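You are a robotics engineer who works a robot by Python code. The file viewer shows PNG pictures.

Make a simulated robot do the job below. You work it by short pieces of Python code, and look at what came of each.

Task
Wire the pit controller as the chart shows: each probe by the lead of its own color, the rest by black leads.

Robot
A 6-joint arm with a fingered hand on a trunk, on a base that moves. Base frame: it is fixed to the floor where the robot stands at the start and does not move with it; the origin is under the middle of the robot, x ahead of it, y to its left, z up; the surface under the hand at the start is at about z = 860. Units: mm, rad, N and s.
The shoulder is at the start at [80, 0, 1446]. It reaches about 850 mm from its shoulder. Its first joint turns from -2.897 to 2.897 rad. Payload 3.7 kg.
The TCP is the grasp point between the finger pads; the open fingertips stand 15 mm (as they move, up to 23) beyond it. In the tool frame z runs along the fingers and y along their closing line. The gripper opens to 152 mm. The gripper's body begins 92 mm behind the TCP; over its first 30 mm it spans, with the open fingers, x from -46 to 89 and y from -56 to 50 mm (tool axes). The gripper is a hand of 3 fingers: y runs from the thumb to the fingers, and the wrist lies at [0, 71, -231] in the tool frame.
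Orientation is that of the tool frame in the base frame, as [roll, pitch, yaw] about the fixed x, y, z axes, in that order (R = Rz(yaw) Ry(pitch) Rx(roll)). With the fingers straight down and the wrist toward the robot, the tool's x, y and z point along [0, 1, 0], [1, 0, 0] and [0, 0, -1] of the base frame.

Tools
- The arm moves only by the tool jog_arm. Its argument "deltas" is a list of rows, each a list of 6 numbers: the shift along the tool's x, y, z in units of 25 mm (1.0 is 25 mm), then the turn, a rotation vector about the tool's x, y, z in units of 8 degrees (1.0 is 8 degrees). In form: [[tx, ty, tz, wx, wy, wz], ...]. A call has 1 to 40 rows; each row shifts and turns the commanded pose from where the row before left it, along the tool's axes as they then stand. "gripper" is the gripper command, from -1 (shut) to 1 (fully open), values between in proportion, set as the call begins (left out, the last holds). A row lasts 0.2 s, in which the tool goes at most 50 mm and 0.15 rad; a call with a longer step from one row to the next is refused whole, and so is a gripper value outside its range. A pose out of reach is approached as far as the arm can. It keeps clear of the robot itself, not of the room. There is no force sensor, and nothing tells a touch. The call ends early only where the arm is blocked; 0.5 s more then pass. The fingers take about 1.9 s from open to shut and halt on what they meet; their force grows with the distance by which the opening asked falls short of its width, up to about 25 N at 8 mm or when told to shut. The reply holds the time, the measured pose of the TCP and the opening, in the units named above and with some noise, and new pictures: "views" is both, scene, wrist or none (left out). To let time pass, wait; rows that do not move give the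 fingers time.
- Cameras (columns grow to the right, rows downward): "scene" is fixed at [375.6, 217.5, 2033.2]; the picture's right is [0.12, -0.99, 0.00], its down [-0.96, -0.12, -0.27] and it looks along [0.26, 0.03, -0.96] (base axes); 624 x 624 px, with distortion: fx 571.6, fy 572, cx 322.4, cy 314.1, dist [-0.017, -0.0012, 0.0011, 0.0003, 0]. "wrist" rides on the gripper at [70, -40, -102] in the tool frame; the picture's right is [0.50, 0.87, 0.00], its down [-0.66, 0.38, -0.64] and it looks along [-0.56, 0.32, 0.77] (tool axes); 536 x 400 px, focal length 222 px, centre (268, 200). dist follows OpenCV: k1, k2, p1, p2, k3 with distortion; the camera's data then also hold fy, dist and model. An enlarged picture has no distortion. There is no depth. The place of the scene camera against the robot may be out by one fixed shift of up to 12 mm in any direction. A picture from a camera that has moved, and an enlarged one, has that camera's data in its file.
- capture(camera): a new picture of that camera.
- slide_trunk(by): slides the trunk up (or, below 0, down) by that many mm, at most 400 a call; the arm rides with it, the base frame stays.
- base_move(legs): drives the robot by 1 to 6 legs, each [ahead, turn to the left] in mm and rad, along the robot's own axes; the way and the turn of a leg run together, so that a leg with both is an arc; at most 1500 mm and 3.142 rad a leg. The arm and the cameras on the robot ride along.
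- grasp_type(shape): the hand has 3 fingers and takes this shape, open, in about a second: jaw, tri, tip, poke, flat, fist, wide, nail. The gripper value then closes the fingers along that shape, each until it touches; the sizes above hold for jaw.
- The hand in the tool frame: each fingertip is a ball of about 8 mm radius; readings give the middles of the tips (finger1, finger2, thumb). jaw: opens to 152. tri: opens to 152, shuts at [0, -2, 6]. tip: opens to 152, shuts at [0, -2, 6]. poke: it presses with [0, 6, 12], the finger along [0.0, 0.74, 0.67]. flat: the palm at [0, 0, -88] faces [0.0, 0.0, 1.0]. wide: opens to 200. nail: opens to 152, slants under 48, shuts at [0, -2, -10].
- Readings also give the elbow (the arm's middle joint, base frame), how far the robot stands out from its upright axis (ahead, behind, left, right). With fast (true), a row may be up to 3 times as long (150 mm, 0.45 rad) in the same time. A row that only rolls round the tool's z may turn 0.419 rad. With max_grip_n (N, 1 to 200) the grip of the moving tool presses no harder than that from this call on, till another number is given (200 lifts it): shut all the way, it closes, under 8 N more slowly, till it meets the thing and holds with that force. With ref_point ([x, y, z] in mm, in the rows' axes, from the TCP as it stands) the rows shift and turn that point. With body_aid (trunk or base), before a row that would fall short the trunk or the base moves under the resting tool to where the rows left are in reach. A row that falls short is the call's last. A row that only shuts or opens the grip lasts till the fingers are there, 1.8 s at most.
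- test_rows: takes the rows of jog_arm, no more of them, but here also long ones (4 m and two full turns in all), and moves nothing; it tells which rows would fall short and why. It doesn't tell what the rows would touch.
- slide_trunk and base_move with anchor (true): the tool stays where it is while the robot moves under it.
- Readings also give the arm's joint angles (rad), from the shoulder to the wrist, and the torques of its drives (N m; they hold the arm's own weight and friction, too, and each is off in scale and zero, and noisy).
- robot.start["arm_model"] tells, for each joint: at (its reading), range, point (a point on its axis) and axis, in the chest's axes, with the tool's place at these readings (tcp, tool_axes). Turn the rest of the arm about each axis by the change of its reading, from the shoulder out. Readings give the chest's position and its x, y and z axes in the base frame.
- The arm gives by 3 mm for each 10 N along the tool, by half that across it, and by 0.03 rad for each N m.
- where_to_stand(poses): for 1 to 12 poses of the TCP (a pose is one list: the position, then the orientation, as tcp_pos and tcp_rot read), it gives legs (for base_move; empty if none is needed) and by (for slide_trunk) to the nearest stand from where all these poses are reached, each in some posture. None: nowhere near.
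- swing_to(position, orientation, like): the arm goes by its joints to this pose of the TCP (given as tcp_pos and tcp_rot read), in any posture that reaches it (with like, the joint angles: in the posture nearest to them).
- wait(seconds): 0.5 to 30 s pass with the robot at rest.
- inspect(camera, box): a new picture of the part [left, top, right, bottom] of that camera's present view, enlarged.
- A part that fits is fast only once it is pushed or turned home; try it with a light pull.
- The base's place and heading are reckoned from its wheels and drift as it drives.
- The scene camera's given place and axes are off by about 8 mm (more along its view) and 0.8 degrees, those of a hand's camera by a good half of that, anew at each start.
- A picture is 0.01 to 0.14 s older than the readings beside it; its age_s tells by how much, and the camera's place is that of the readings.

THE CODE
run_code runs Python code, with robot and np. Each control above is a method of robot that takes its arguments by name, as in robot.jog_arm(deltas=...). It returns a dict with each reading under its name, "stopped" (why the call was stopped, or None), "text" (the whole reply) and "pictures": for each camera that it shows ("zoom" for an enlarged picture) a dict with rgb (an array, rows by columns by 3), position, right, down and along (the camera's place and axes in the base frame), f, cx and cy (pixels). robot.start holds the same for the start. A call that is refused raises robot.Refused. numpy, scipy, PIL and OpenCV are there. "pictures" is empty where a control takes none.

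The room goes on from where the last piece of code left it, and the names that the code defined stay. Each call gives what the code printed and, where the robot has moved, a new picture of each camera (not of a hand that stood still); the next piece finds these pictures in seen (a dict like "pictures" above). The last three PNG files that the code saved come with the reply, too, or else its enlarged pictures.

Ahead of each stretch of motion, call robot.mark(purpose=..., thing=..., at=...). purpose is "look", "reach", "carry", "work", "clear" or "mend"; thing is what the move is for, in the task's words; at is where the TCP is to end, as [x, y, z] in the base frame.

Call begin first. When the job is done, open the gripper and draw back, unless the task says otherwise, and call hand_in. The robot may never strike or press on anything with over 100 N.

Request:
begin()

```text
The code runs in /workdir/runs/start0.
clock: 0.0
tcp_pos: [529.9, -80.3, 923.1]
tcp_rot: [-3.141, 0.0, 1.57]
opening: 151.8
shape: jaw
fingertips: [[73.3, 42.2, 5.6], [-73.1, 42.5, 5.4], [0.7, -83.6, 5.9]]
joint angles: [0.152, 0.867, 0.0, 0.452, -0.108, -2.011, -0.164]
joint torques: [-0.3, 15.85, -0.36, 3.78, 0.03, -0.68, -0.13]
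elbow: [361.6, -43.1, 1252.8]
trunk travel left (down, up): [-807.0, 33.0]
robot x, y, heading: [-1.3, -2.7, 0.005]
stands out: [657.0, 268.0, 304.0, 304.0]
chest position: [-0.2, -0.9, 1445.2]
chest axes: [[1.0, 0.0, 0.0], [0.0, 1.0, 0.0], [0.0, 0.0, 1.0]]
at 0 s; pictures: scene, wrist
```

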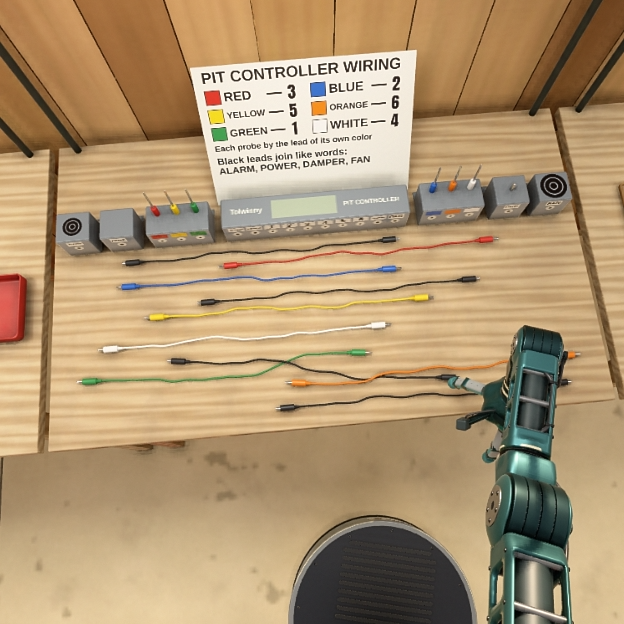

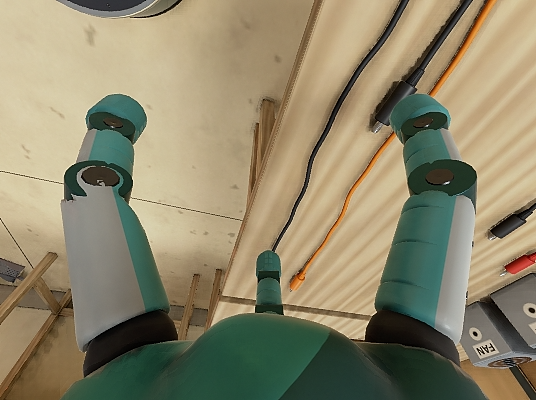

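```python
from PIL import Image
import json
print({k:(v if k!='pictures' else None) for k,v in robot.start.items()})
for k,p in robot.start['pictures'].items():
    print(k,{a:b for a,b in p.items() if a!='rgb'})
def insp(cam,box,name=None):
    r=robot.inspect(camera=cam,box=box)
    p=r['pictures']['zoom']
    if name: Image.fromarray(p['rgb']).save(name)
    return p
z1=insp('scene',[180,40,430,260],'a.png')
z2=insp('scene',[50,160,230,300],'b.png')
z3=insp('scene',[400,140,580,280],'c.png')
print({a:b for a,b in z1.items() if a!='rgb'}, z1['rgb'].shape)
```

```text
{'stopped': None, 'text': 'clock: 0.0\ntcp_pos: [529.9, -80.3, 923.1]\ntcp_rot: [-3.141, 0.0, 1.57]\nopening: 151.8\nshape: jaw\nfingertips: [[73.3, 42.2, 5.6], [-73.1, 42.5, 5.4], [0.7, -83.6, 5.9]]\njoint angles: [0.152, 0.867, 0.0, 0.452, -0.108, -2.011, -0.164]\njoint torques: [-0.3, 15.85, -0.36, 3.78, 0.03, -0.68, -0.13]\nelbow: [361.6, -43.1, 1252.8]\ntrunk travel left (down, up): [-807.0, 33.0]\nrobot x, y, heading: [-1.3, -2.7, 0.005]\nstands out: [657.0, 268.0, 304.0, 304.0]\nchest position: [-0.2, -0.9, 1445.2]\nchest axes: [[1.0, 0.0, 0.0], [0.0, 1.0, 0.0], [0.0, 0.0, 1.0]]', 'clock': 0.0, 'tcp_pos': [529.9, -80.3, 923.1], 'tcp_rot': [-3.141, 0.0, 1.57], 'opening': 151.8, 'shape': 'jaw', 'fingertips': [[73.3, 42.2, 5.6], [-73.1, 42.5, 5.4], [0.7, -83.6, 5.9]], 'joint angles': [0.152, 0.867, 0.0, 0.452, -0.108, -2.011, -0.164], 'joint torques': [-0.3, 15.85, -0.36, 3.78, 0.03, -0.68, -0.13], 'elbow': [361.6, -43.1, 1252.8], 'trunk travel left (down, up)': [-807.0, 33.0], 'robot x, y, heading': [-1.3, -2.7, 0.005], 'stands out': [657.0, 268.0, 304.0, 304.0], 'chest position': [-0.2, -0.9, 1445.2], 'chest axes': [[1.0, 0.0, 0.0], [0.0, 1.0, 0.0], [0.0, 0.0, 1.0]], 'pictures': None, 'arm_model': {'at':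 [0.15237, 0.86795, 0.0, 0.45187, -0.10804, -2.0101, -0.16336], 'range': [[-2.86234, 2.86234], [-1.15192, 2.16421], [0.0, 0.0], [0.03491, 2.56563], [-2.86234, 2.86234], [-2.00713, 0.95993], [-3.00197, 3.00197]], 'point': [[79.9, 0.0, 98.3], [79.9, 0.0, 0.1], [157.2, -11.8, -66.1], [359.8, -43.0, -193.8], [431.3, -54.0, -248.5], [601.7, -80.1, -292.7], [556.7, -80.1, -346.3]], 'axis': [[0.0, 0.0, -1.0], [-0.1519, -0.9884, 0.0], [0.0, 0.0, 0.0], [-0.1519, -0.9884, 0.0], [0.9575, -0.1471, -0.2482], [-0.1245, -0.9867, 0.1044], [-0.6428, 0.0, -0.7661]], 'slides': [False, False, False, False, False, False, False], 'tcp': [531.0, -80.1, -523.3], 'tool_axes': [[0.0, 1.0, 0.0001], [1.0, 0.0, 0.0], [0.0, 0.0001, -1.0]]}}
scene {'position': array([ 375.6,  217.5, 2033.2]), 'right': array([ 0.1202, -0.9928,  0.    ]), 'down': array([-0.9569, -0.1158, -0.2663]), 'along': array([ 0.2644,  0.032 , -0.9639]), 'f': 571.6, 'cx': 322.4, 'cy': 314.1, 'fy': 572.0, 'dist': array([-0.017 , -0.0012,  0.0011,  0.0003,  0.    ]), 'model': 'radial', 'age_s': 0.112}
wrist {'position': array([ 492.4,   -9.5, 1025.3]), 'right': array([ 0.8658,  0.5004, -0.001 ]), 'down': array([ 0.3835, -0.6622,  0.6438]), 'along': array([ 0.3215, -0.5577, -0.7653]), 'f': 222.5, 'cx': 268.0, 'cy': 200.0, 'age_s': 0.045}
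{'position': array([ 375.6,  217.5, 2033.2]), 'right': array([ 0.1202, -0.9928,  0.    ]), 'down': array([-0.9569, -0.1158, -0.2663]), 'along': array([ 0.2644,  0.032 , -0.9639]), 'f': 1418.2, 'cx': 355.5, 'cy': 721.3, 'age_s': 0.112} (624, 624, 3)
at 0 s; pictures: a.png, b.png, c.png
```

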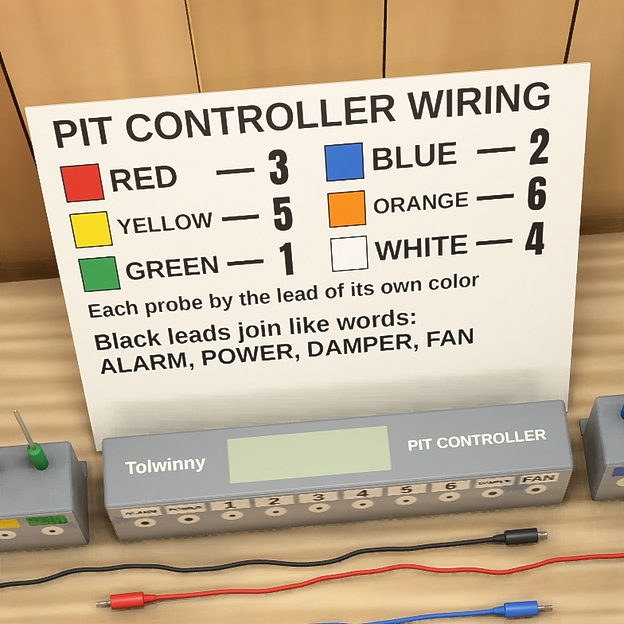

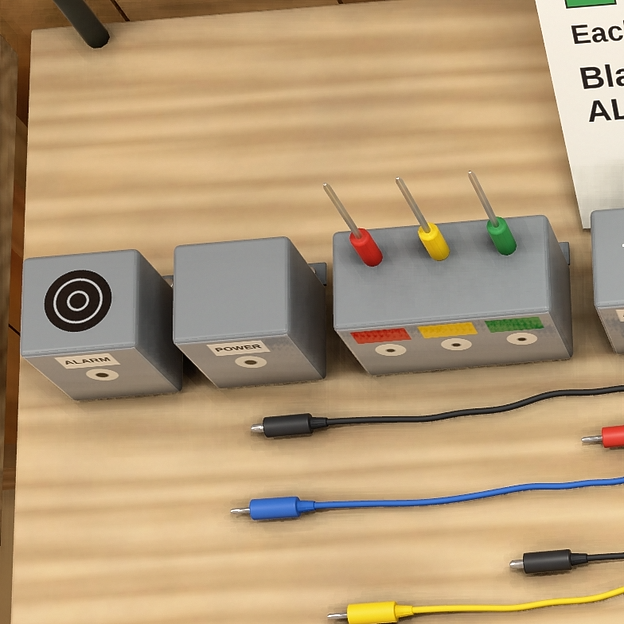

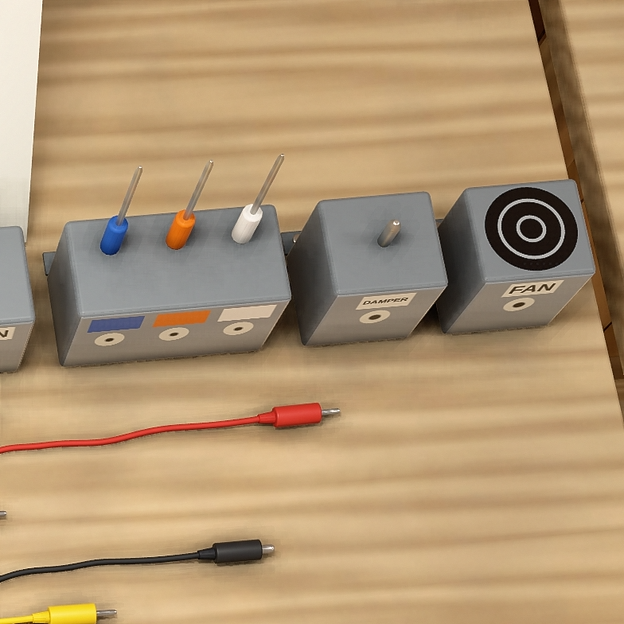

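```python
z4=insp('scene',[215,170,319,274],'a.png')
z5=insp('scene',[315,160,419,264],'b.png')
z6=insp('scene',[60,210,330,480],'c.png')
```

```text
at 0 s; pictures: a.png, b.png, c.png
```

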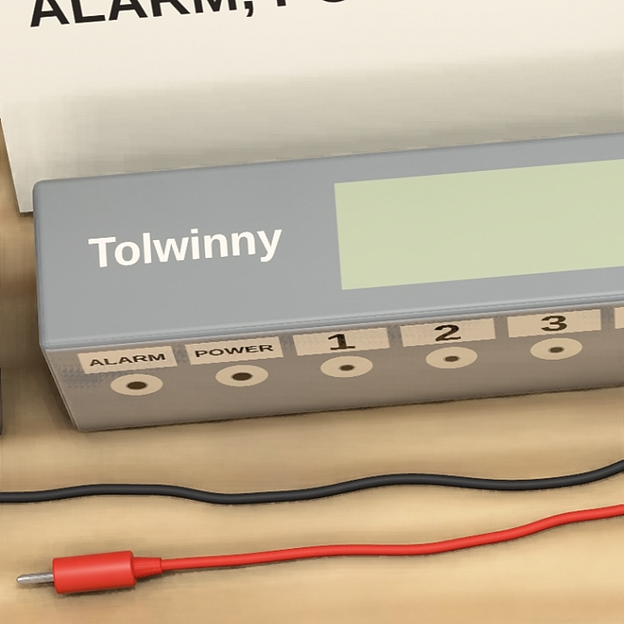

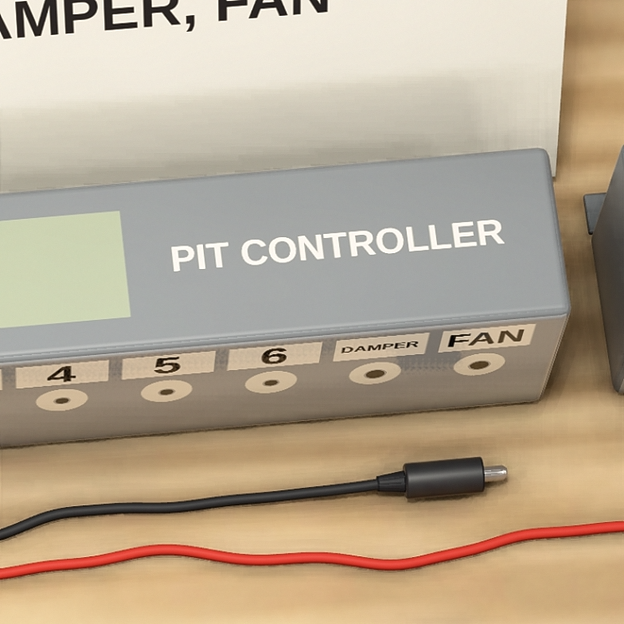

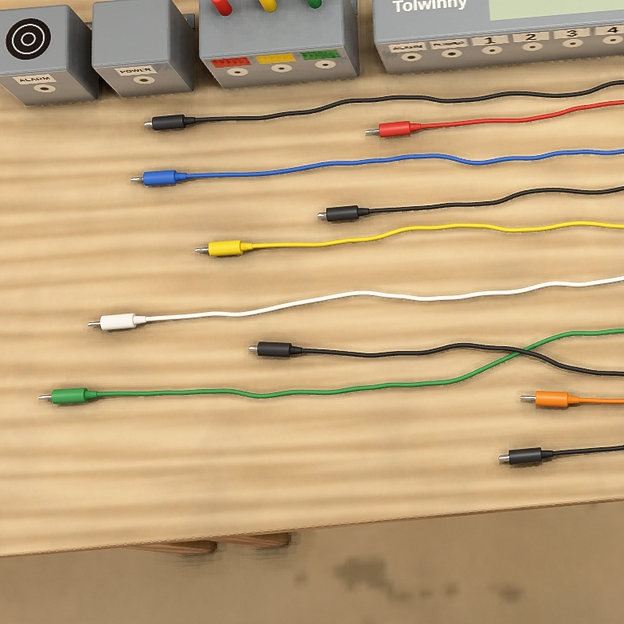

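```python
z7=insp('scene',[330,190,600,460],'a.png')
z8=insp('wrist',[268,0,536,200],'b.png')
z9=insp('wrist',[400,180,536,400],'c.png')
```

```text
at 0 s; pictures: a.png, b.png, c.png
```

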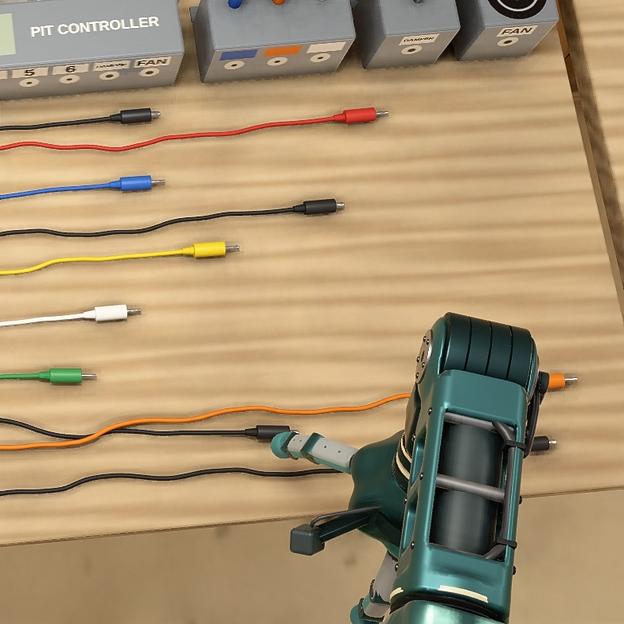

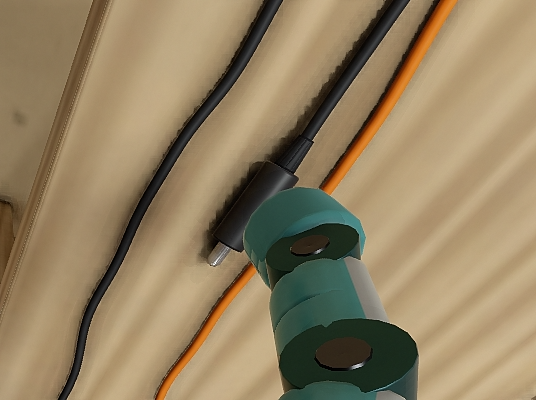

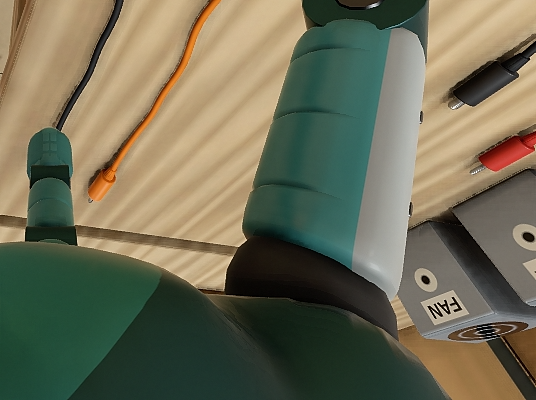

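```python
import cv2
from scipy.spatial.transform import Rotation as Rot
np.set_printoptions(precision=1,suppress=True,linewidth=160)
def ray(p,u,v):
    if 'dist' in p and p.get('dist') is not None:
        K=np.array([[p['f'],0,p['cx']],[0,p.get('fy',p['f']),p['cy']],[0,0,1]])
        x,y=cv2.undistortPoints(np.array([[[u,v]]],float),K,np.array(p['dist'],float))[0,0]
    else:
        x=(u-p['cx'])/p['f']; y=(v-p['cy'])/p['f']
    d=np.array(p['along'])+x*np.array(p['right'])+y*np.array(p['down'])
    return np.array(p['position'],float),d/np.linalg.norm(d)
def onz(p,u,v,z):
    o,d=ray(p,u,v); return o+d*(z-o[2])/d[2]
def onplane(p,u,v,P,n):
    o,d=ray(p,u,v); return o+d*np.dot(P-o,n)/np.dot(d,n)
def proj(p,X):
    X=np.array(X,float)-p['position']
    z=X@p['along']
    return np.array([p['cx']+p['f']*(X@p['right'])/z,p['cy']+p['f']*(X@p['down'])/z])
print('ctrl bottom',onz(z4,80,431,860),onz(z5,541,401,860))
print('left boxes bottom',[onz(z2,*q,860) for q in [(75,401),(182,391),(218,388),(324,378),(367,375),(571,358)]])
print('right boxes bottom',[onz(z3,*q,860) for q in [(63,366),(262,350),(305,347),(410,338),(445,334),(549,325)]])
print('table edge',onz(z6,0,556,860),onz(z6,623,498,860),onz(z7,623,488,860))
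print('red plug',[onz(z4,*q,866) for q in [(17,580),(54,576),(133,568),(162,566)]], onz(z4,93,553,866),onz(z4,96,591,866))
print('black plug',[onz(z5,*q,866) for q in [(507,473),(483,475),(406,482),(378,485)]], onz(z5,445,459,866),onz(z5,447,497,866))
A=onz(z4,80,431,860);B=onz(z5,541,401,860)
t=(A-B)/np.linalg.norm(A-B); n=np.array([t[1],-t[0],0]); print(t*1000,n*1000)
for nm,p,q in [('ALARM',z4,(137,385)),('POWER',z4,(242,376)),('1',z4,(347,367)),('2',z4,(452,358)),('3',z4,(556,349)),('4',z5,(62,400)),('5',z5,(167,391)),('6',z5,(271,382)),('D',z5,(375,374)),('F',z5,(479,365)),('topL',z4,(42,347)),('topR',z5,(569,310))]:
    print(nm,onplane(p,*q,A,n))
for nm,p,q in [('ALARM',z2,(102,374)),('POWER',z2,(250,362)),('red',z2,(390,350)),('yel',z2,(456,344)),('gr',z2,(521,339)),('bl',z3,(108,340)),('or',z3,(173,334)),('wh',z3,(238,328)),('D',z3,(375,317)),('F',z3,(518,305)),('top',z3,(595,270)),('top',z2,(22,357))]:
    print(nm,onplane(p,*q,A,n))
```

```text
ctrl bottom [836.7 483.  860. ] [919.6  97.6 860. ]
left boxes bottom [array([763.4, 821.3, 860. ]), array([778.3, 755. , 860. ]), array([783.1, 732.7, 860. ]), array([798. , 666.8, 860. ]), array([803.3, 639.9, 860. ]), array([830.5, 512.2, 860. ])]
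right boxes bottom [array([926.8,  69. , 860. ]), array([953.6, -58.2, 860. ]), array([959. , -85.8, 860. ]), array([ 973.6, -153.2,  860. ]), array([ 979.2, -175.7,  860. ]), array([ 993.7, -242.7,  860. ])]
table edge [352.3 745.2 860. ] [466.6 213.8 860. ] [ 582.1 -330.9  860. ]
red plug [array([774.3, 494.8, 866. ]), array([777.4, 481.8, 866. ]), array([783.9, 453.8, 866. ]), array([785.9, 443.5, 866. ])] [787.9 469.2 866. ] [773.5 465.7 866. ]
black plug [array([886.7, 108.3, 866. ]), array([884.9, 116.9, 866. ]), array([878.7, 144.8, 866. ]), array([876.3, 154.9, 866. ])] [889.5 131.4 866. ] [874.6 129.3 866. ]
[-210.2  977.7    0. ] [977.7 210.2   0. ]
ALARM [842.3 457.3 896.8]
POWER [850.2 420.4 896.9]
1 [858.1 383.4 897. ]
2 [866.1 346.4 897.1]
3 [874.  309.7 897.3]
4 [882.  272.5 897.3]
5 [890.  235.4 897.4]
6 [897.9 198.6 897.6]
D [905.8 161.7 896.9]
F [913.8 124.7 897.1]
topL [836.5 484.2 935.5]
topR [919.4  98.6 937.2]
ALARM [770.7 789.9 896.8]
POWER [789.9 700.8 896.1]
red [808.2 615.9 896.3]
yel [816.8 575.6 897. ]
gr [825.3 536.2 896.2]
bl [930.5  47.  897.1]
or [939.1   6.8 897.9]
wh [947.8 -33.4 898.7]
D [ 966.1 -118.9  897.8]
F [ 985.4 -208.4  897.7]
top [ 992.  -239.   939.8]
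top [763.7 822.9 931.5]
at 0 s; pictures: none, as the robot has not moved
```

```python
import time
a=insp('wrist',[40,80,200,200],'a.png')
b=insp('wrist',[200,230,334,330],'b.png')
c=insp('scene',[430,350,534,470],'c.png')
```

```text
at 0 s; pictures: a.png, b.png, c.png
```

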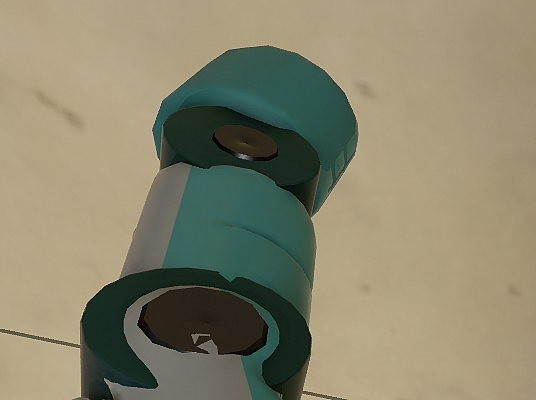

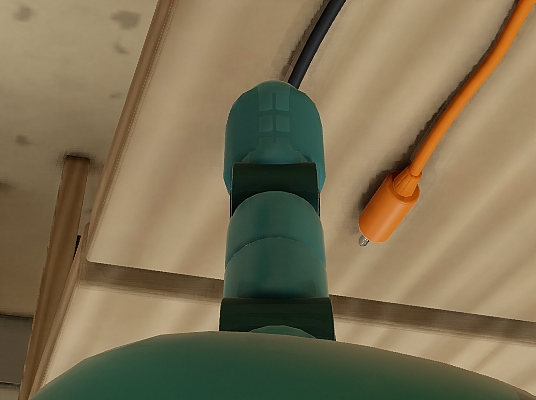

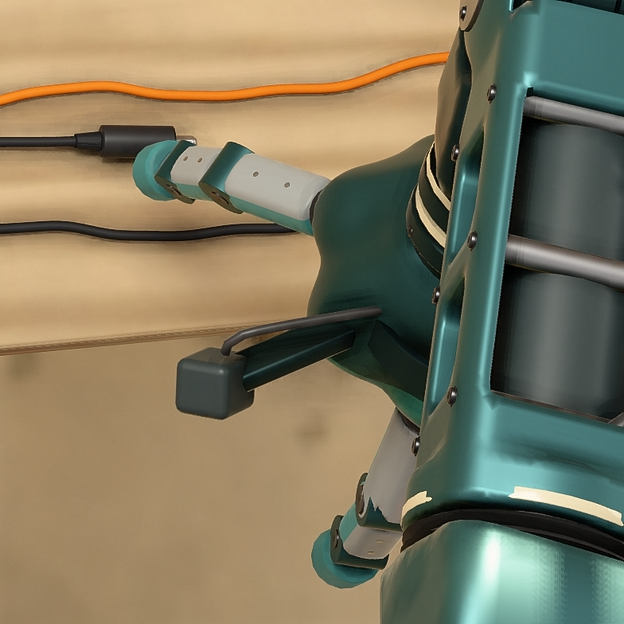

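```python
a=insp('wrist',[0,0,536,400],'a.png')
b=insp('wrist',[130,60,400,340],'b.png')
c=insp('scene',[0,330,300,624],'c.png')
```

```text
at 0 s; pictures: a.png, b.png, c.png
```

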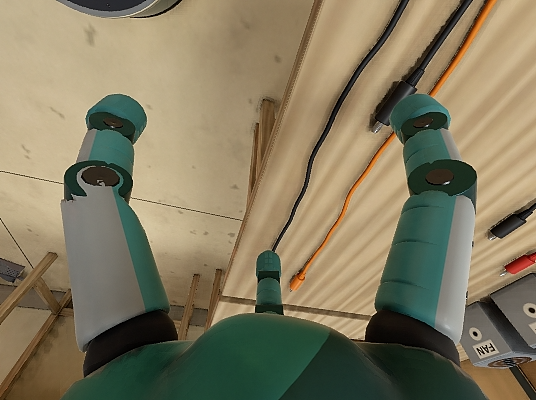

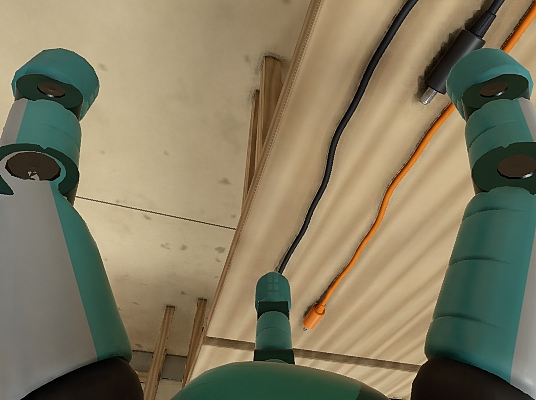

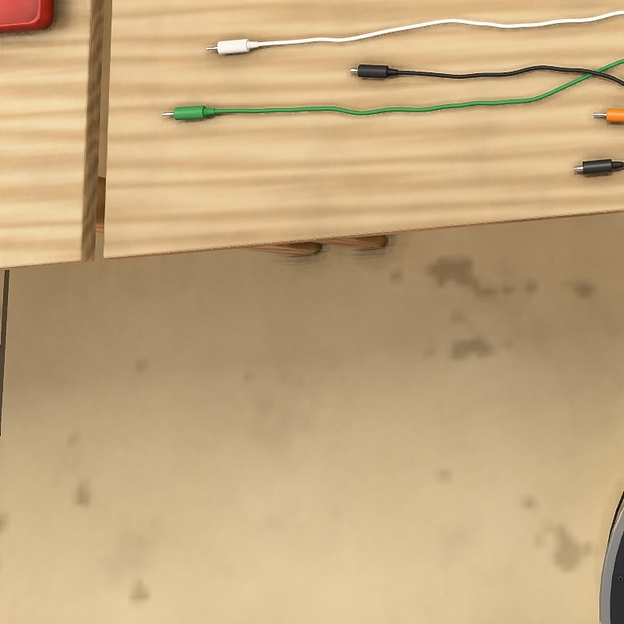

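```python
S0=robot.capture(camera='scene')['pictures']['scene']
Nn=np.array([0.9777,0.2102,0]);Nn/=np.linalg.norm(Nn);Tt=np.array([-Nn[1],Nn[0],0]);Zz=np.array([0,0,1.])
RB=np.stack([Nn,Tt,Zz],1)   # bench -> base
def tob(X): return RB.T@np.array(X,float)
def frb(X): return RB@np.array(X,float)
from PIL import ImageDraw
def ortho(pics,u0,u1,v0,v1,z,s=2.0):
    # top view in bench axes: up = +u, left = +v
    H=int((u1-u0)*s);W=int((v1-v0)*s)
    uu=u1-(np.arange(H)+.5)/s; vv=v1-(np.arange(W)+.5)/s
    U,V=np.meshgrid(uu,vv,indexing='ij')
    X=U[...,None]*Nn+V[...,None]*Tt+z*Zz
    out=np.zeros((H,W,3),np.uint8)
    for p in pics:
        D=X-p['position']; zz=D@p['along']
        px=p['cx']+p['f']*(D@p['right'])/zz; py=p['cy']+p['f']*(D@p['down'])/zz
        h,w=p['rgb'].shape[:2]
        m=(px>1)&(px<w-2)&(py>1)&(py<h-2)&(zz>0)
        im=cv2.remap(p['rgb'],px.astype(np.float32)-.5,py.astype(np.float32)-.5,cv2.INTER_LINEAR)
        out[m]=im[m]
    return out
def grid(img,u0,u1,v0,v1,s,step=50):
    im=Image.fromarray(img);d=ImageDraw.Draw(im,'RGBA')
    for u in range(int(np.ceil(u0/step))*step,int(u1)+1,step):
        y=(u1-u)*s;d.line([0,y,im.width,y],fill=(0,0,255,60));d.text((2,y+1),str(u),fill=(0,0,160,255))
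    for v in range(int(np.ceil(v0/step))*step,int(v1)+1,step):
        x=(v1-v)*s;d.line([x,0,x,im.height],fill=(0,0,255,60));d.text((x+2,2),str(v),fill=(0,0,160,255))
    return im
def tiles():
    ps=[]
    for l in (30,180,330,474):
        for tp in (170,310):
            ps.append(insp('scene',[l,tp,l+150,tp+150]))
    return ps
T0=tiles()
grid(ortho(T0,480,1000,80,700,867,2),480,1000,80,700,2).save('a.png')
grid(ortho(T0,480,1000,-500,120,867,2),480,1000,-500,120,2).save('b.png')
```

```text
at 0 s; pictures: a.png, b.png
```

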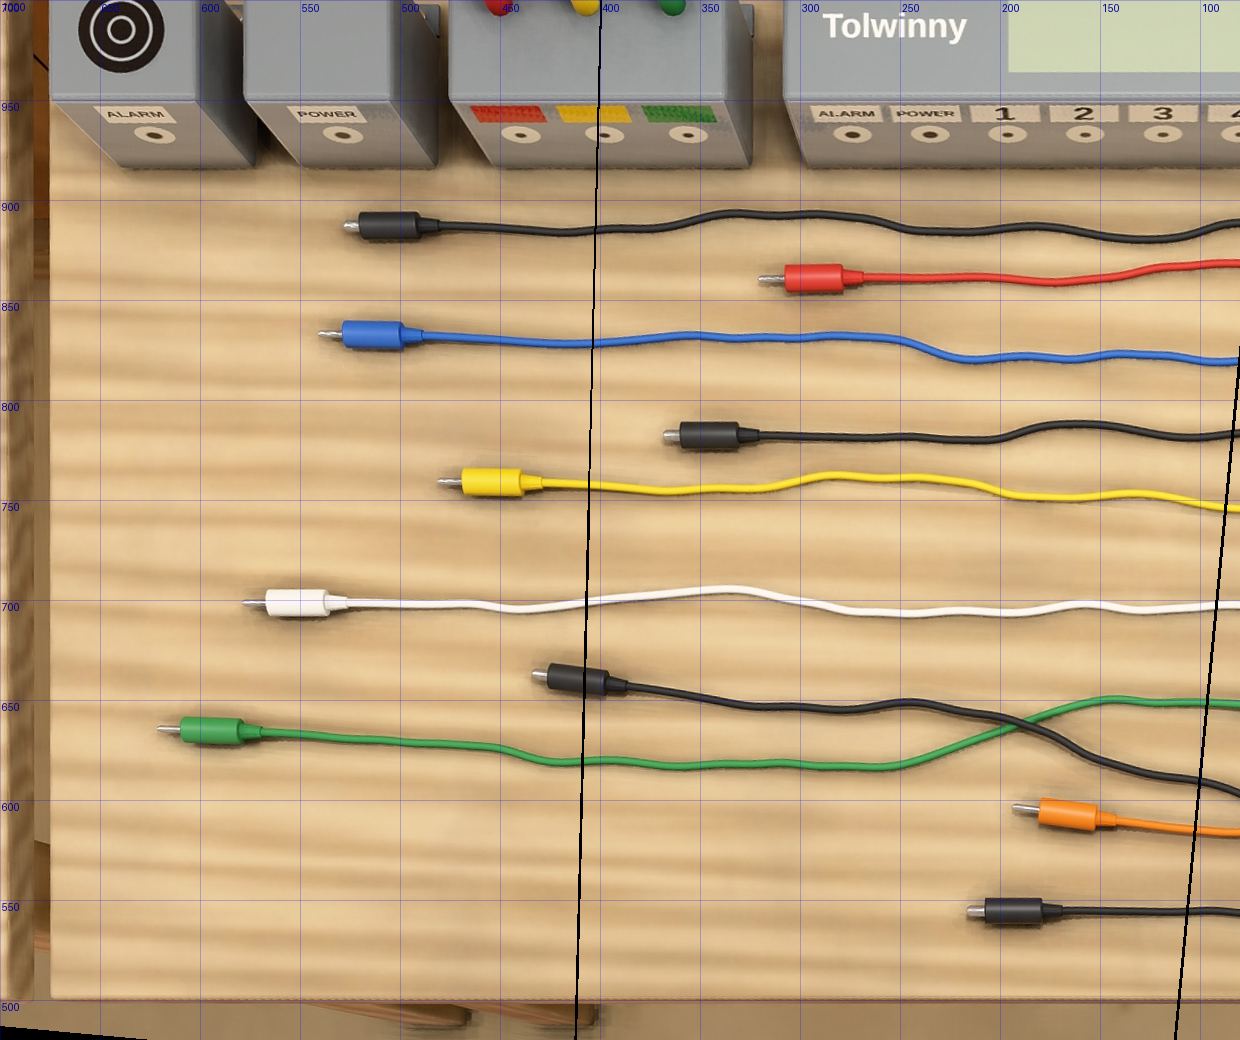

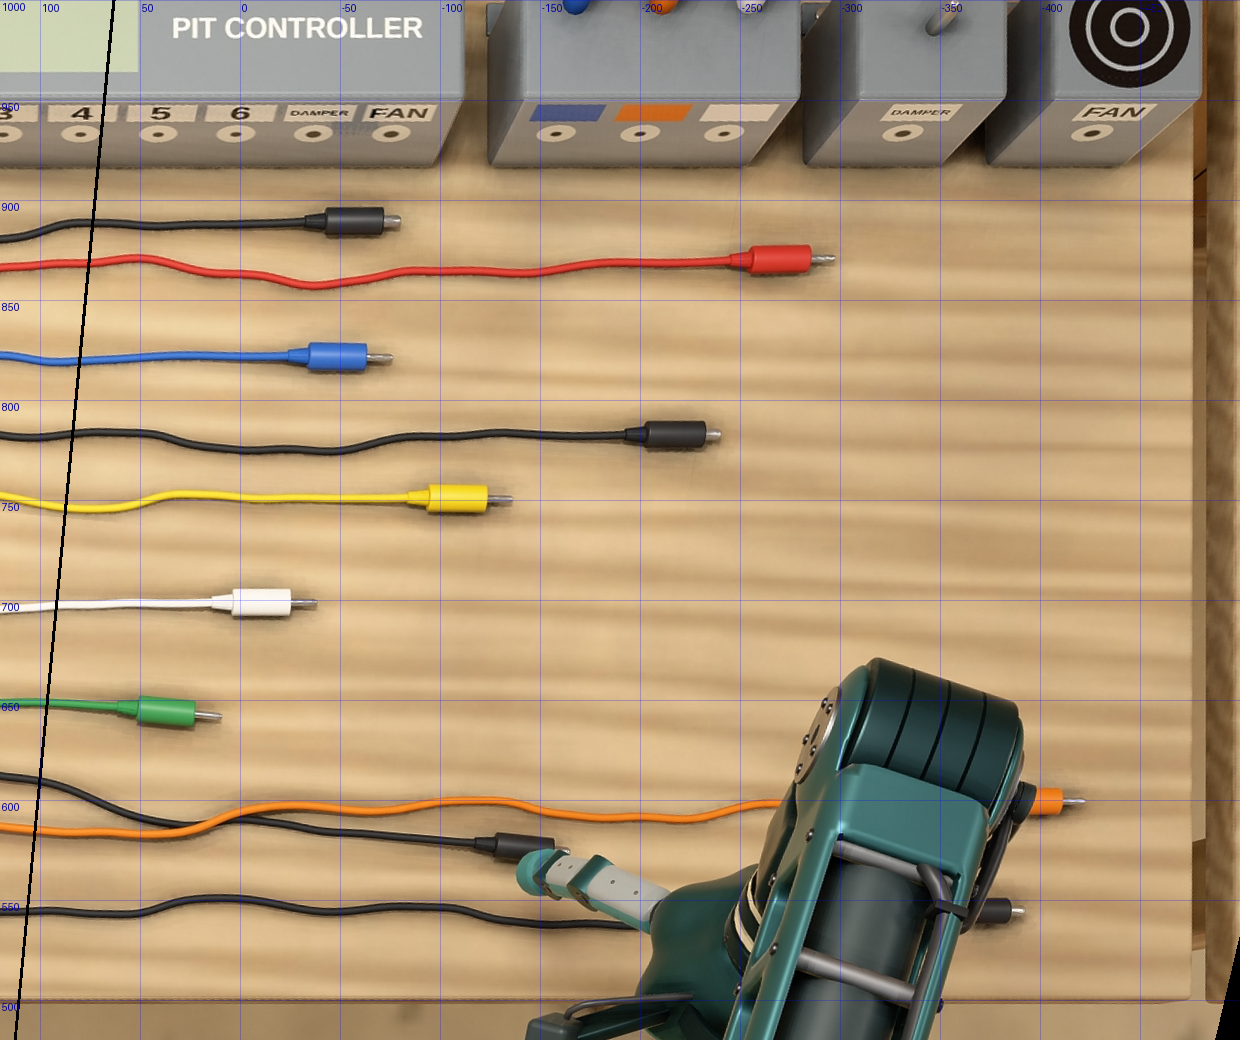

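```python
AM=robot.start['arm_model']
JI=[0,1,3,4,5,6]
q0=np.array(AM['at'])[JI]; qr=np.array(AM['range'])[JI]
JP=np.array(AM['point'])[JI]; JA=np.array(AM['axis'])[JI]; JA/=np.linalg.norm(JA,axis=1)[:,None]
R0=Rot.from_matrix(np.array(AM['tool_axes']).T).as_matrix(); P0=np.array(AM['tcp'])
def rodr(a,t):
    K=np.array([[0,-a[2],a[1]],[a[2],0,-a[0]],[-a[1],a[0],0]]); return np.eye(3)+np.sin(t)*K+(1-np.cos(t))*K@K
def fk(q):
    R=np.eye(3);p=np.zeros(3);pts=[];axs=[]
    for i in range(6):
        pts.append(R@JP[i]+p);axs.append(R@JA[i])
        Ri=rodr(JA[i],q[i]-q0[i]); p=p+R@(JP[i]-Ri@JP[i]); R=R@Ri
    return R@P0+p,R@R0,np.array(pts),np.array(axs)
def ik(P,R,q,it=40):
    q=np.array(q,float)
    for _ in range(it):
        p,r,pts,axs=fk(q)
        e=np.r_[(P-p)/300,Rot.from_matrix(R@r.T).as_rotvec()]
        if np.linalg.norm(e)<1e-5: break
        J=np.vstack([np.cross(axs,p-pts).T/300,axs.T])
        dq=np.linalg.solve(J.T@J+1e-4*np.eye(6),J.T@e)
        dq*=min(1,0.4/np.abs(dq).max()); q=q+dq
    return q,np.linalg.norm(e)
def margin(q): return np.minimum(q-qr[:,0],qr[:,1]-q)
AZ={'thumb':-90,'f1':30,'f2':150}
def gripR(head,lean,top,roll=0):
    # orientation in bench axes; head (deg) = direction of the pin, 0 = into the sockets
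    h=np.radians(head);th=np.radians(lean)
    X=np.array([np.cos(h),np.sin(h),0]);Z=np.array([0,0,1.])
    z=np.sin(th)*X-np.cos(th)*Z; e=np.cos(th)*X+np.sin(th)*Z; l=np.cross(z,e)
    a=np.radians(AZ[top])
    x=np.cos(a)*e-np.sin(a)*l; y=np.sin(a)*e+np.cos(a)*l
    return rodr(X,np.radians(roll))@np.stack([x,y,z],1)
PL={'k1L':(887,505),'k1R':(889.5,-57),'redL':(861,293),'redR':(870.5,-270),'blueL':(832.5,513),'blueR':(822,-49),'k2L':(782,345),'k2R':(783,-217),'yelL':(759,454),'yelR':(751,-109),'whL':(698.5,551),'whR':(699,-11),'grL':(635,594),'grR':(644,37),'k3L':(660,411),'k3R':(576,-142),'orL':(592.5,166),'orR':(599,-396),'k4L':(544.5,193),'k4R':(545,-370)}
def allsol(Pc,Rc):
    # analytic-ish: elbow-up, both wrist branches
    W=Pc+Rc@(R0.T@(JP[4]-P0))
    q1=-np.arctan2(W[1],W[0]-79.9)
    out=[]
    for s in ([q1,.6,1.,0,-1.,0],[q1,.6,1.,0,.6,0],[q1,.6,1.,2,-1,2],[q1,.6,1.,-2,-1,-2],[q1,.6,1.,2,.6,-2],[q1,.6,1.,-2,.6,2]):
        q,e=ik(Pc,Rc,s)
        if e<1e-3:
            q=(q+np.pi)%(2*np.pi)-np.pi
            if not any(np.abs(q-o).max()<.02 for o in out) and q[2]>0 and abs(q[0]-q1)<.5: out.append(q)
    return out
np.set_printoptions(precision=2,suppress=True,linewidth=170)
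print(R0.T@(JP[4]-P0), R0.T@JA[5])
for top in ('thumb','f1'):
  chest=np.array([340,100,1250.])
  print(top)
  for nm,(u,v,z,h) in [(k,(*PL[k],875,90 if k[-1]=='L' else -90)) for k in ['k1L','k1R','redL','redR','grL','grR','k4L','k4R']]+[('ins%d'%v,(897,v,905,0)) for v in (610,270,-70,-411)]:
    s=allsol(np.array([u,v,z])-chest,gripR(h,48,top))
    print(' ',nm,[(q,round(margin(q).min(),2)) for q in s])
```

```text
[   0.02   70.7  -230.6 ] [-0.   -0.64  0.77]
thumb
  k1L [(array([-0.38,  0.67,  0.92,  1.52, -1.19,  1.61]), np.float64(0.81)), (array([-0.38,  0.67,  0.92, -1.62,  1.19, -1.53]), np.float64(-0.23))]
  k1R [(array([-0.13,  0.55,  1.14, -1.55, -1.7 , -1.69]), np.float64(0.3)), (array([-0.13,  0.55,  1.14,  1.59,  1.7 ,  1.45]), np.float64(-0.74))]
  redL [(array([ 0.06,  0.45,  1.33,  1.55, -1.63,  1.78]), np.float64(0.37)), (array([ 0.06,  0.44,  1.33, -1.59,  1.63, -1.36]), np.float64(-0.67))]
  redR [(array([ 0.32,  0.56,  1.13, -1.49, -1.25, -1.71]), np.float64(0.75)), (array([0.32, 0.56, 1.13, 1.65, 1.25, 1.43]), np.float64(-0.29))]
  grL [(array([-0.91,  0.17,  1.75,  1.11, -0.76,  2.14]), np.float64(0.81)), (array([-0.91,  0.17,  1.75, -2.03,  0.76, -1.  ]), np.float64(0.2))]
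  grR [(array([-0.61, -0.05,  2.02, -1.8 , -2.14, -2.03]), np.float64(-0.13)), (array([-0.61, -0.05,  2.02,  1.34,  2.14,  1.12]), np.float64(-1.18))]
  k4L [(array([ 0.79, -0.34,  2.27,  1.87, -2.31,  2.04]), np.float64(-0.31)), (array([ 0.79, -0.34,  2.27, -1.27,  2.31, -1.1 ]), np.float64(-1.35))]
  k4R [(array([ 1.11, -0.03,  2.  , -0.87, -0.62, -2.36]), np.float64(0.57)), (array([ 1.11, -0.03,  1.99,  2.27,  0.62,  0.78]), np.float64(0.34))]
  ins610 []
  ins270 [(array([-0.58,  0.08,  1.99, -0.91, -0.77, -2.38]), np.float64(0.58)), (array([-0.58,  0.08,  1.99,  2.23,  0.77,  0.77]), np.float64(0.19))]
  ins-70 [(array([ 0.58,  0.08,  1.99,  0.91, -0.77,  2.38]), np.float64(0.58)), (array([ 0.58,  0.08,  1.99, -2.23,  0.77, -0.77]), np.float64(0.19))]
  ins-411 []
f1
  k1L []
  k1R [(array([ 0.02,  0.4 ,  1.71, -0.35, -1.48,  2.25]), np.float64(0.53)), (array([ 0.02,  0.4 ,  1.71,  2.79,  1.48, -0.89]), np.float64(-0.52))]
  redL [(array([-0.09,  0.69,  1.19,  0.63, -2.38, -0.34]), np.float64(-0.38)), (array([-0.09,  0.69,  1.19, -2.52,  2.38,  2.8 ]), np.float64(-1.42))]
  redR [(array([ 0.52,  0.51,  1.52, -0.03, -1.31,  1.84]), np.float64(0.69)), (array([ 0.52,  0.51,  1.52,  3.11,  1.31, -1.3 ]), np.float64(-0.35))]
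  grL [(array([-0.9 ,  0.5 ,  1.55,  0.8 , -1.99,  0.48]), np.float64(0.02)), (array([-0.9 ,  0.5 ,  1.55, -2.34,  1.99, -2.66]), np.float64(-1.03))]
  grR [(array([-0.48, -0.21,  2.5 , -0.63, -1.82,  2.53]), np.float64(0.06)), (array([-0.48, -0.21,  2.5 ,  2.51,  1.82, -0.61]), np.float64(-0.86))]
  k4L [(array([ 0.29, -0.18,  2.47,  0.92, -2.91, -0.23]), np.float64(-0.9)), (array([ 0.29, -0.18,  2.47, -2.22,  2.91,  2.91]), np.float64(-1.95))]
  k4R [(array([ 1.38,  0.2 ,  2.04,  0.5 , -1.67,  1.18]), np.float64(0.33)), (array([ 1.37,  0.2 ,  2.04, -2.64,  1.67, -1.96]), np.float64(-0.71))]
  ins610 [(array([-0.94,  0.92,  0.84,  0.05, -1.04,  1.72]), np.float64(0.8)), (array([-0.94,  0.92,  0.84, -3.09,  1.04, -1.42]), np.float64(-0.23))]
  ins270 [(array([-0.32,  0.29,  2.03,  0.44, -1.71,  1.31]), np.float64(0.3)), (array([-0.32,  0.29,  2.03, -2.71,  1.71, -1.84]), np.float64(-0.75))]
  ins-70 [(array([ 0.61,  0.43,  1.8 ,  0.85, -2.07,  0.66]), np.float64(-0.07)), (array([ 0.61,  0.43,  1.8 , -2.29,  2.07, -2.48]), np.float64(-1.11))]
  ins-411 []
at 0 s; pictures: none, as the robot has not moved
```

```python
W0=robot.start['pictures']['wrist']
def poseof(r): return np.array(r['tcp_pos'],float),Rot.from_euler('xyz',r['tcp_rot']).as_matrix()
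Pt,Rt=poseof(robot.start)
def totool(p,P,R):
    return dict(p,position=R.T@(p['position']-P),right=R.T@p['right'],down=R.T@p['down'],along=R.T@p['along'])
Wt=totool(W0,Pt,Rt); print({k:v for k,v in Wt.items() if k!='rgb'})
for nm,q,x in [('dist',(111,122),8.5),('mid',(98,176),10),('base',(128,335),5),('tipedge',(118,94),3)]:
    print(nm,onplane(Wt,*q,np.array([x,0,0]),np.array([1.,0,0])))
for tp in robot.start['fingertips']: print(tp,proj(Wt,tp))
r=robot.where_to_stand(poses=[list(frb([897,610,905]))+list(Rot.from_matrix(RB@gripR(0,48,'thumb')).as_euler('xyz')),list(frb([897,-411,905]))+list(Rot.from_matrix(RB@gripR(0,48,'thumb')).as_euler('xyz'))])
print(r['text'])
r=robot.where_to_stand(poses=[list(frb([897,610,905]))+list(Rot.from_matrix(RB@gripR(0,48,'thumb')).as_euler('xyz')),list(frb([897,-100,905]))+list(Rot.from_matrix(RB@gripR(0,48,'thumb')).as_euler('xyz'))])
print(r['text'])
```

```text
{'position': array([  70.77,  -37.62, -102.18]), 'right': array([0.5 , 0.87, 0.  ]), 'down': array([-0.66,  0.38, -0.64]), 'along': array([-0.56,  0.32,  0.77]), 'f': 222.5, 'cx': 268.0, 'cy': 200.0, 'age_s': 0.045}
dist [  8.5  -76.39 -11.34]
mid [ 10.   -64.21 -43.83]
base [  5.   -37.07 -82.87]
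tipedge [  3.   -89.48  23.05]
[73.3, 42.2, 5.6] [414.68 115.69]
[-73.1, 42.5, 5.4] [264.8  266.96]
[0.7, -83.6, 5.9] [112.24 114.96]
legs: [[0.0, 0.464], [503.1, 0.0], [0.0, -0.464]]
by: -400.0
legs: [[0.0, 0.785], [424.3, 0.0], [0.0, -0.785]]
by: -300.0
at 0 s; pictures: scene, wrist
```

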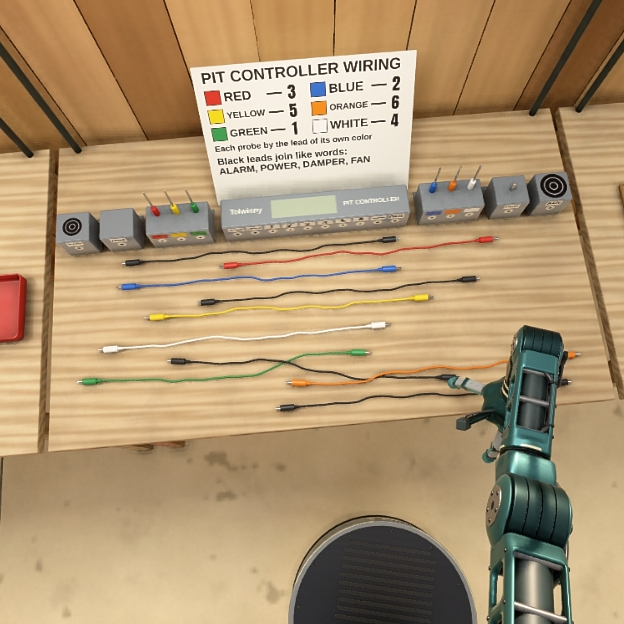

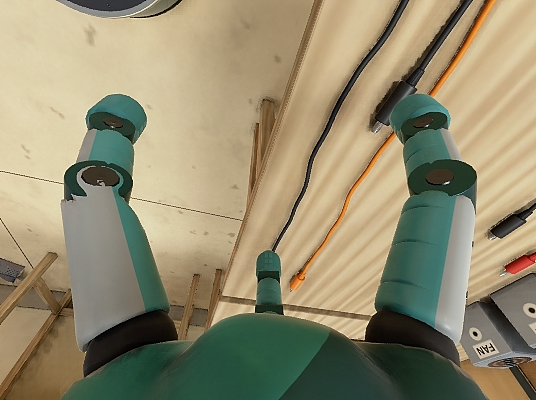

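```python
def pose6(Pb,Rb): return [float(x) for x in list(frb(Pb))+list(Rot.from_matrix(RB@Rb).as_euler('xyz'))]
def standof(r):
    x,y,h=-1.3,-2.7,0.005
    for a,t in r['legs']:
        x+=a*np.cos(h+t/2);y+=a*np.sin(h+t/2);h+=t
    return tob([x,y,0]),h
for u in (1000,1100,1200,1300,1400,1500):
    try:
        r=robot.where_to_stand(poses=[pose6([u,100,1000],gripR(0,0,'thumb'))])
        print(u,r['text'].replace('\n',' '), standof(r) if r.get('legs') else None)
    except Exception as e: print(u,e)
```

```text
1000 legs: [[0.0, 0.166], [456.2, 0.0], [0.0, -0.166]] by: 0.0 (array([453.98, -20.96,   0.  ]), 0.0050000000000000044)
1100 legs: [[0.0, 0.588], [540.8, 0.0], [0.0, -0.588]] by: -100.0 (array([500.14, 198.84,   0.  ]), 0.0050000000000000044)
1200 legs: [[0.0, 0.141], [530.3, 0.0], [0.0, 0.12]] by: -200.0 (array([527.31, -37.22,   0.  ]), 0.266)
1300 legs: None by: None None
1400 legs: None by: None None
1500 legs: None by: None None
at 0 s; pictures: scene, wrist
```

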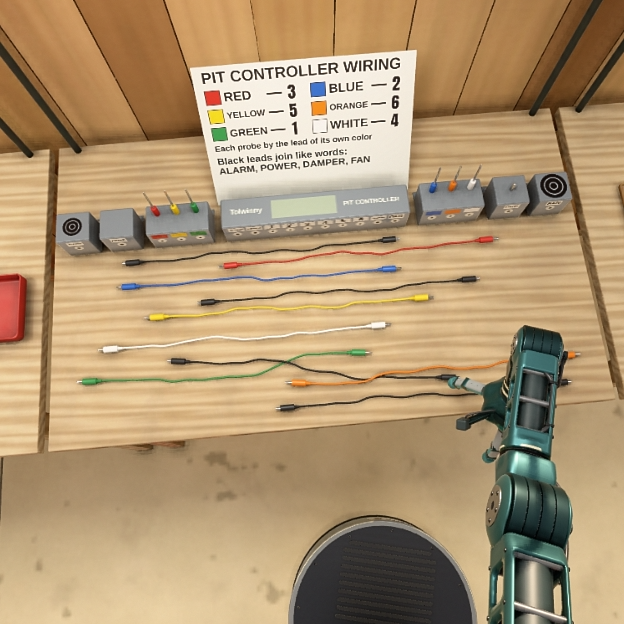

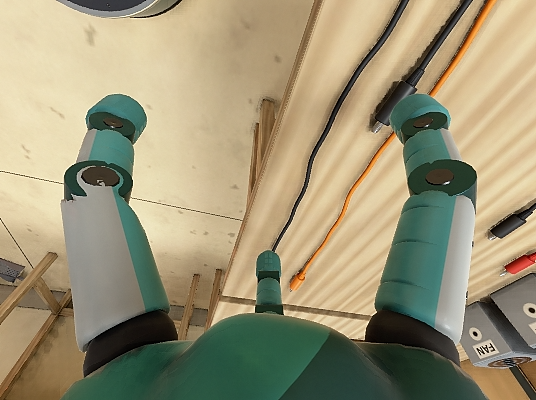

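```python
for u,v in ((800,1400),(1200,1200),(1200,700),(-1500,0),(1250,100),(1250,400)):
    try:
        r=robot.where_to_stand(poses=[pose6([u,v,1000],gripR(0,0,'thumb'))])
        print(u,v,r['text'].replace('\n',' '), standof(r) if r.get('legs') else None)
    except Exception as e: print(u,e)
def sol_main(Pc,Rc):
    W=Pc+Rc@(R0.T@(JP[4]-P0))
    q1=-np.arctan2(W[1],W[0]-79.9)
    if np.linalg.norm(W-JP[1])>600: return None
    q,e=ik(Pc,Rc,[q1,.4,1.5,0,-1.,0],60)
    if e>1e-3 or q[2]<0:
        for s in ([q1,.4,1.5,1.5,-1.,1.5],[q1,.4,1.5,-1.5,-1.,-1.5]):
            q,e=ik(Pc,Rc,s,60)
            if e<1e-3 and q[2]>0: break
        else: return None
    if q[4]>0: q[3]+=np.pi;q[5]+=np.pi;q[4]*=-1
    return (q+np.pi)%(2*np.pi)-np.pi
TG=[(k,(*PL[k],875,90 if k[-1]=='L' else -90)) for k in PL]+[('ins%d'%v,(u,v,905,0)) for v in (610,519,400,270,100,-70,-200,-320,-411) for u in (897,860)]
for lean in (42,48):
 for cu in (250,300,350,400):
  for cz in (1150,1250,1350):
    bad=[]
    for nm,(u,v,z,h) in TG:
        q=sol_main(np.array([u,v,z])-np.array([cu,100,cz]),gripR(h,lean,'thumb'))
        if q is None: bad.append(nm+'*')
        elif margin(q).min()<0.03: bad.append(nm+':%d'%margin(q).argmin())
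    print(lean,cu,cz,bad)
```

```text
800 1400 legs: [[0.0, 1.374], [1147.3, 0.0], [0.0, -1.374]] by: 0.0 (array([ 448.71, 1052.77,    0.  ]), 0.004999999999999893)
1200 1200 legs: None by: None None
1200 700 legs: None by: None None
-1500 0 legs: None by: None None
1250 100 legs: None by: None None
1250 400 legs: None by: None None
42 250 1150 ['k1L*', 'orL:4', 'ins610*', 'ins610*', 'ins100:5', 'ins100:5', 'ins-411*', 'ins-411*']
42 250 1250 ['k1L*', 'k1R*', 'redR*', 'grR:4', 'orL:4', 'k4L:4', 'ins610*', 'ins610*', 'ins100:5', 'ins100:5', 'ins-411*', 'ins-411*']
42 250 1350 ['k1L*', 'k1R*', 'redL*', 'redR*', 'blueL*', 'blueR*', 'grR:4', 'orL:4', 'k4L:4', 'ins610*', 'ins610*', 'ins519*', 'ins519*', 'ins100:5', 'ins100:5', 'ins-320*', 'ins-320*', 'ins-411*', 'ins-411*']
42 300 1150 ['grR:4', 'k3R:2', 'orL:4', 'k4L:4', 'ins610*', 'ins100:5', 'ins100:5', 'ins-411*']
42 300 1250 ['grR:4', 'orL:4', 'k4L:4', 'ins610*', 'ins610*', 'ins100:5', 'ins100:5', 'ins-411*', 'ins-411*']
42 300 1350 ['k1L*', 'k1R*', 'redR*', 'blueL*', 'grR:4', 'orL:4', 'k4L:4', 'ins610*', 'ins610*', 'ins519*', 'ins100:5', 'ins100:5', 'ins-320*', 'ins-411*', 'ins-411*']
42 350 1150 ['grR:4', 'k3R:2', 'orL:4', 'k4L:4', 'ins100:5', 'ins100:5']
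42 350 1250 ['grR:4', 'orL:4', 'k4L:4', 'ins610*', 'ins100:5', 'ins100:5', 'ins-411*']
42 350 1350 ['k1L*', 'grR:4', 'orL:4', 'k4L:4', 'ins610*', 'ins610*', 'ins100:5', 'ins100:5', 'ins-411*', 'ins-411*']
42 400 1150 ['grR:4', 'k3L:2', 'k3R:2', 'orL:4', 'k4L:4', 'ins100:5', 'ins100:2']
42 400 1250 ['whR:4', 'grR:4', 'orL:4', 'k4L:4', 'ins100:5', 'ins100:5']
42 400 1350 ['whR:4', 'grR:4', 'orL:4', 'k4L:4', 'ins610*', 'ins610*', 'ins100:5', 'ins100:5', 'ins-411*', 'ins-411*']
48 250 1150 ['k1L*', 'ins610*', 'ins610*', 'ins100:5', 'ins100:5', 'ins-411*', 'ins-411*']
48 250 1250 ['k1L*', 'k1R*', 'redR*', 'blueL*', 'grR:4', 'orL:4', 'k4L:4', 'ins610*', 'ins610*', 'ins100:5', 'ins100:5', 'ins-411*', 'ins-411*']
48 250 1350 ['k1L*', 'k1R*', 'redL*', 'redR*', 'blueL*', 'blueR*', 'grR:4', 'orL:4', 'k4L:4', 'ins610*', 'ins610*', 'ins519*', 'ins519*', 'ins100:5', 'ins100:5', 'ins-320*', 'ins-320*', 'ins-411*', 'ins-411*']
48 300 1150 ['orL:4', 'k4L:4', 'ins610*', 'ins100:5', 'ins100:5', 'ins-411*']
48 300 1250 ['k1L*', 'grR:4', 'orL:4', 'k4L:4', 'ins610*', 'ins610*', 'ins100:5', 'ins100:5', 'ins-411*', 'ins-411*']
48 300 1350 ['k1L*', 'k1R*', 'redL*', 'redR*', 'blueL*', 'grR:4', 'orL:4', 'k4L:4', 'ins610*', 'ins610*', 'ins519*', 'ins519*', 'ins100:5', 'ins100:5', 'ins-320*', 'ins-320*', 'ins-411*', 'ins-411*']
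48 350 1150 ['grR:4', 'k3R:2', 'orL:4', 'k4L:4', 'ins100:5', 'ins100:5']
48 350 1250 ['grR:4', 'orL:4', 'k4L:4', 'ins610*', 'ins610*', 'ins100:5', 'ins100:5', 'ins-411*', 'ins-411*']
48 350 1350 ['k1L*', 'grR:4', 'orL:4', 'k4L:4', 'ins610*', 'ins610*', 'ins100:5', 'ins100:5', 'ins-411*', 'ins-411*']
48 400 1150 ['grR:4', 'k3R:2', 'orL:4', 'k4L:4', 'ins100:5', 'ins100:5']
48 400 1250 ['whR:4', 'grR:4', 'orL:4', 'k4L:4', 'ins100:5', 'ins100:5']
48 400 1350 ['whR:4', 'grR:4', 'orL:4', 'k4L:4', 'ins610*', 'ins610*', 'ins100:5', 'ins100:5', 'ins-411*', 'ins-411*']
at 0 s; pictures: scene, wrist
```

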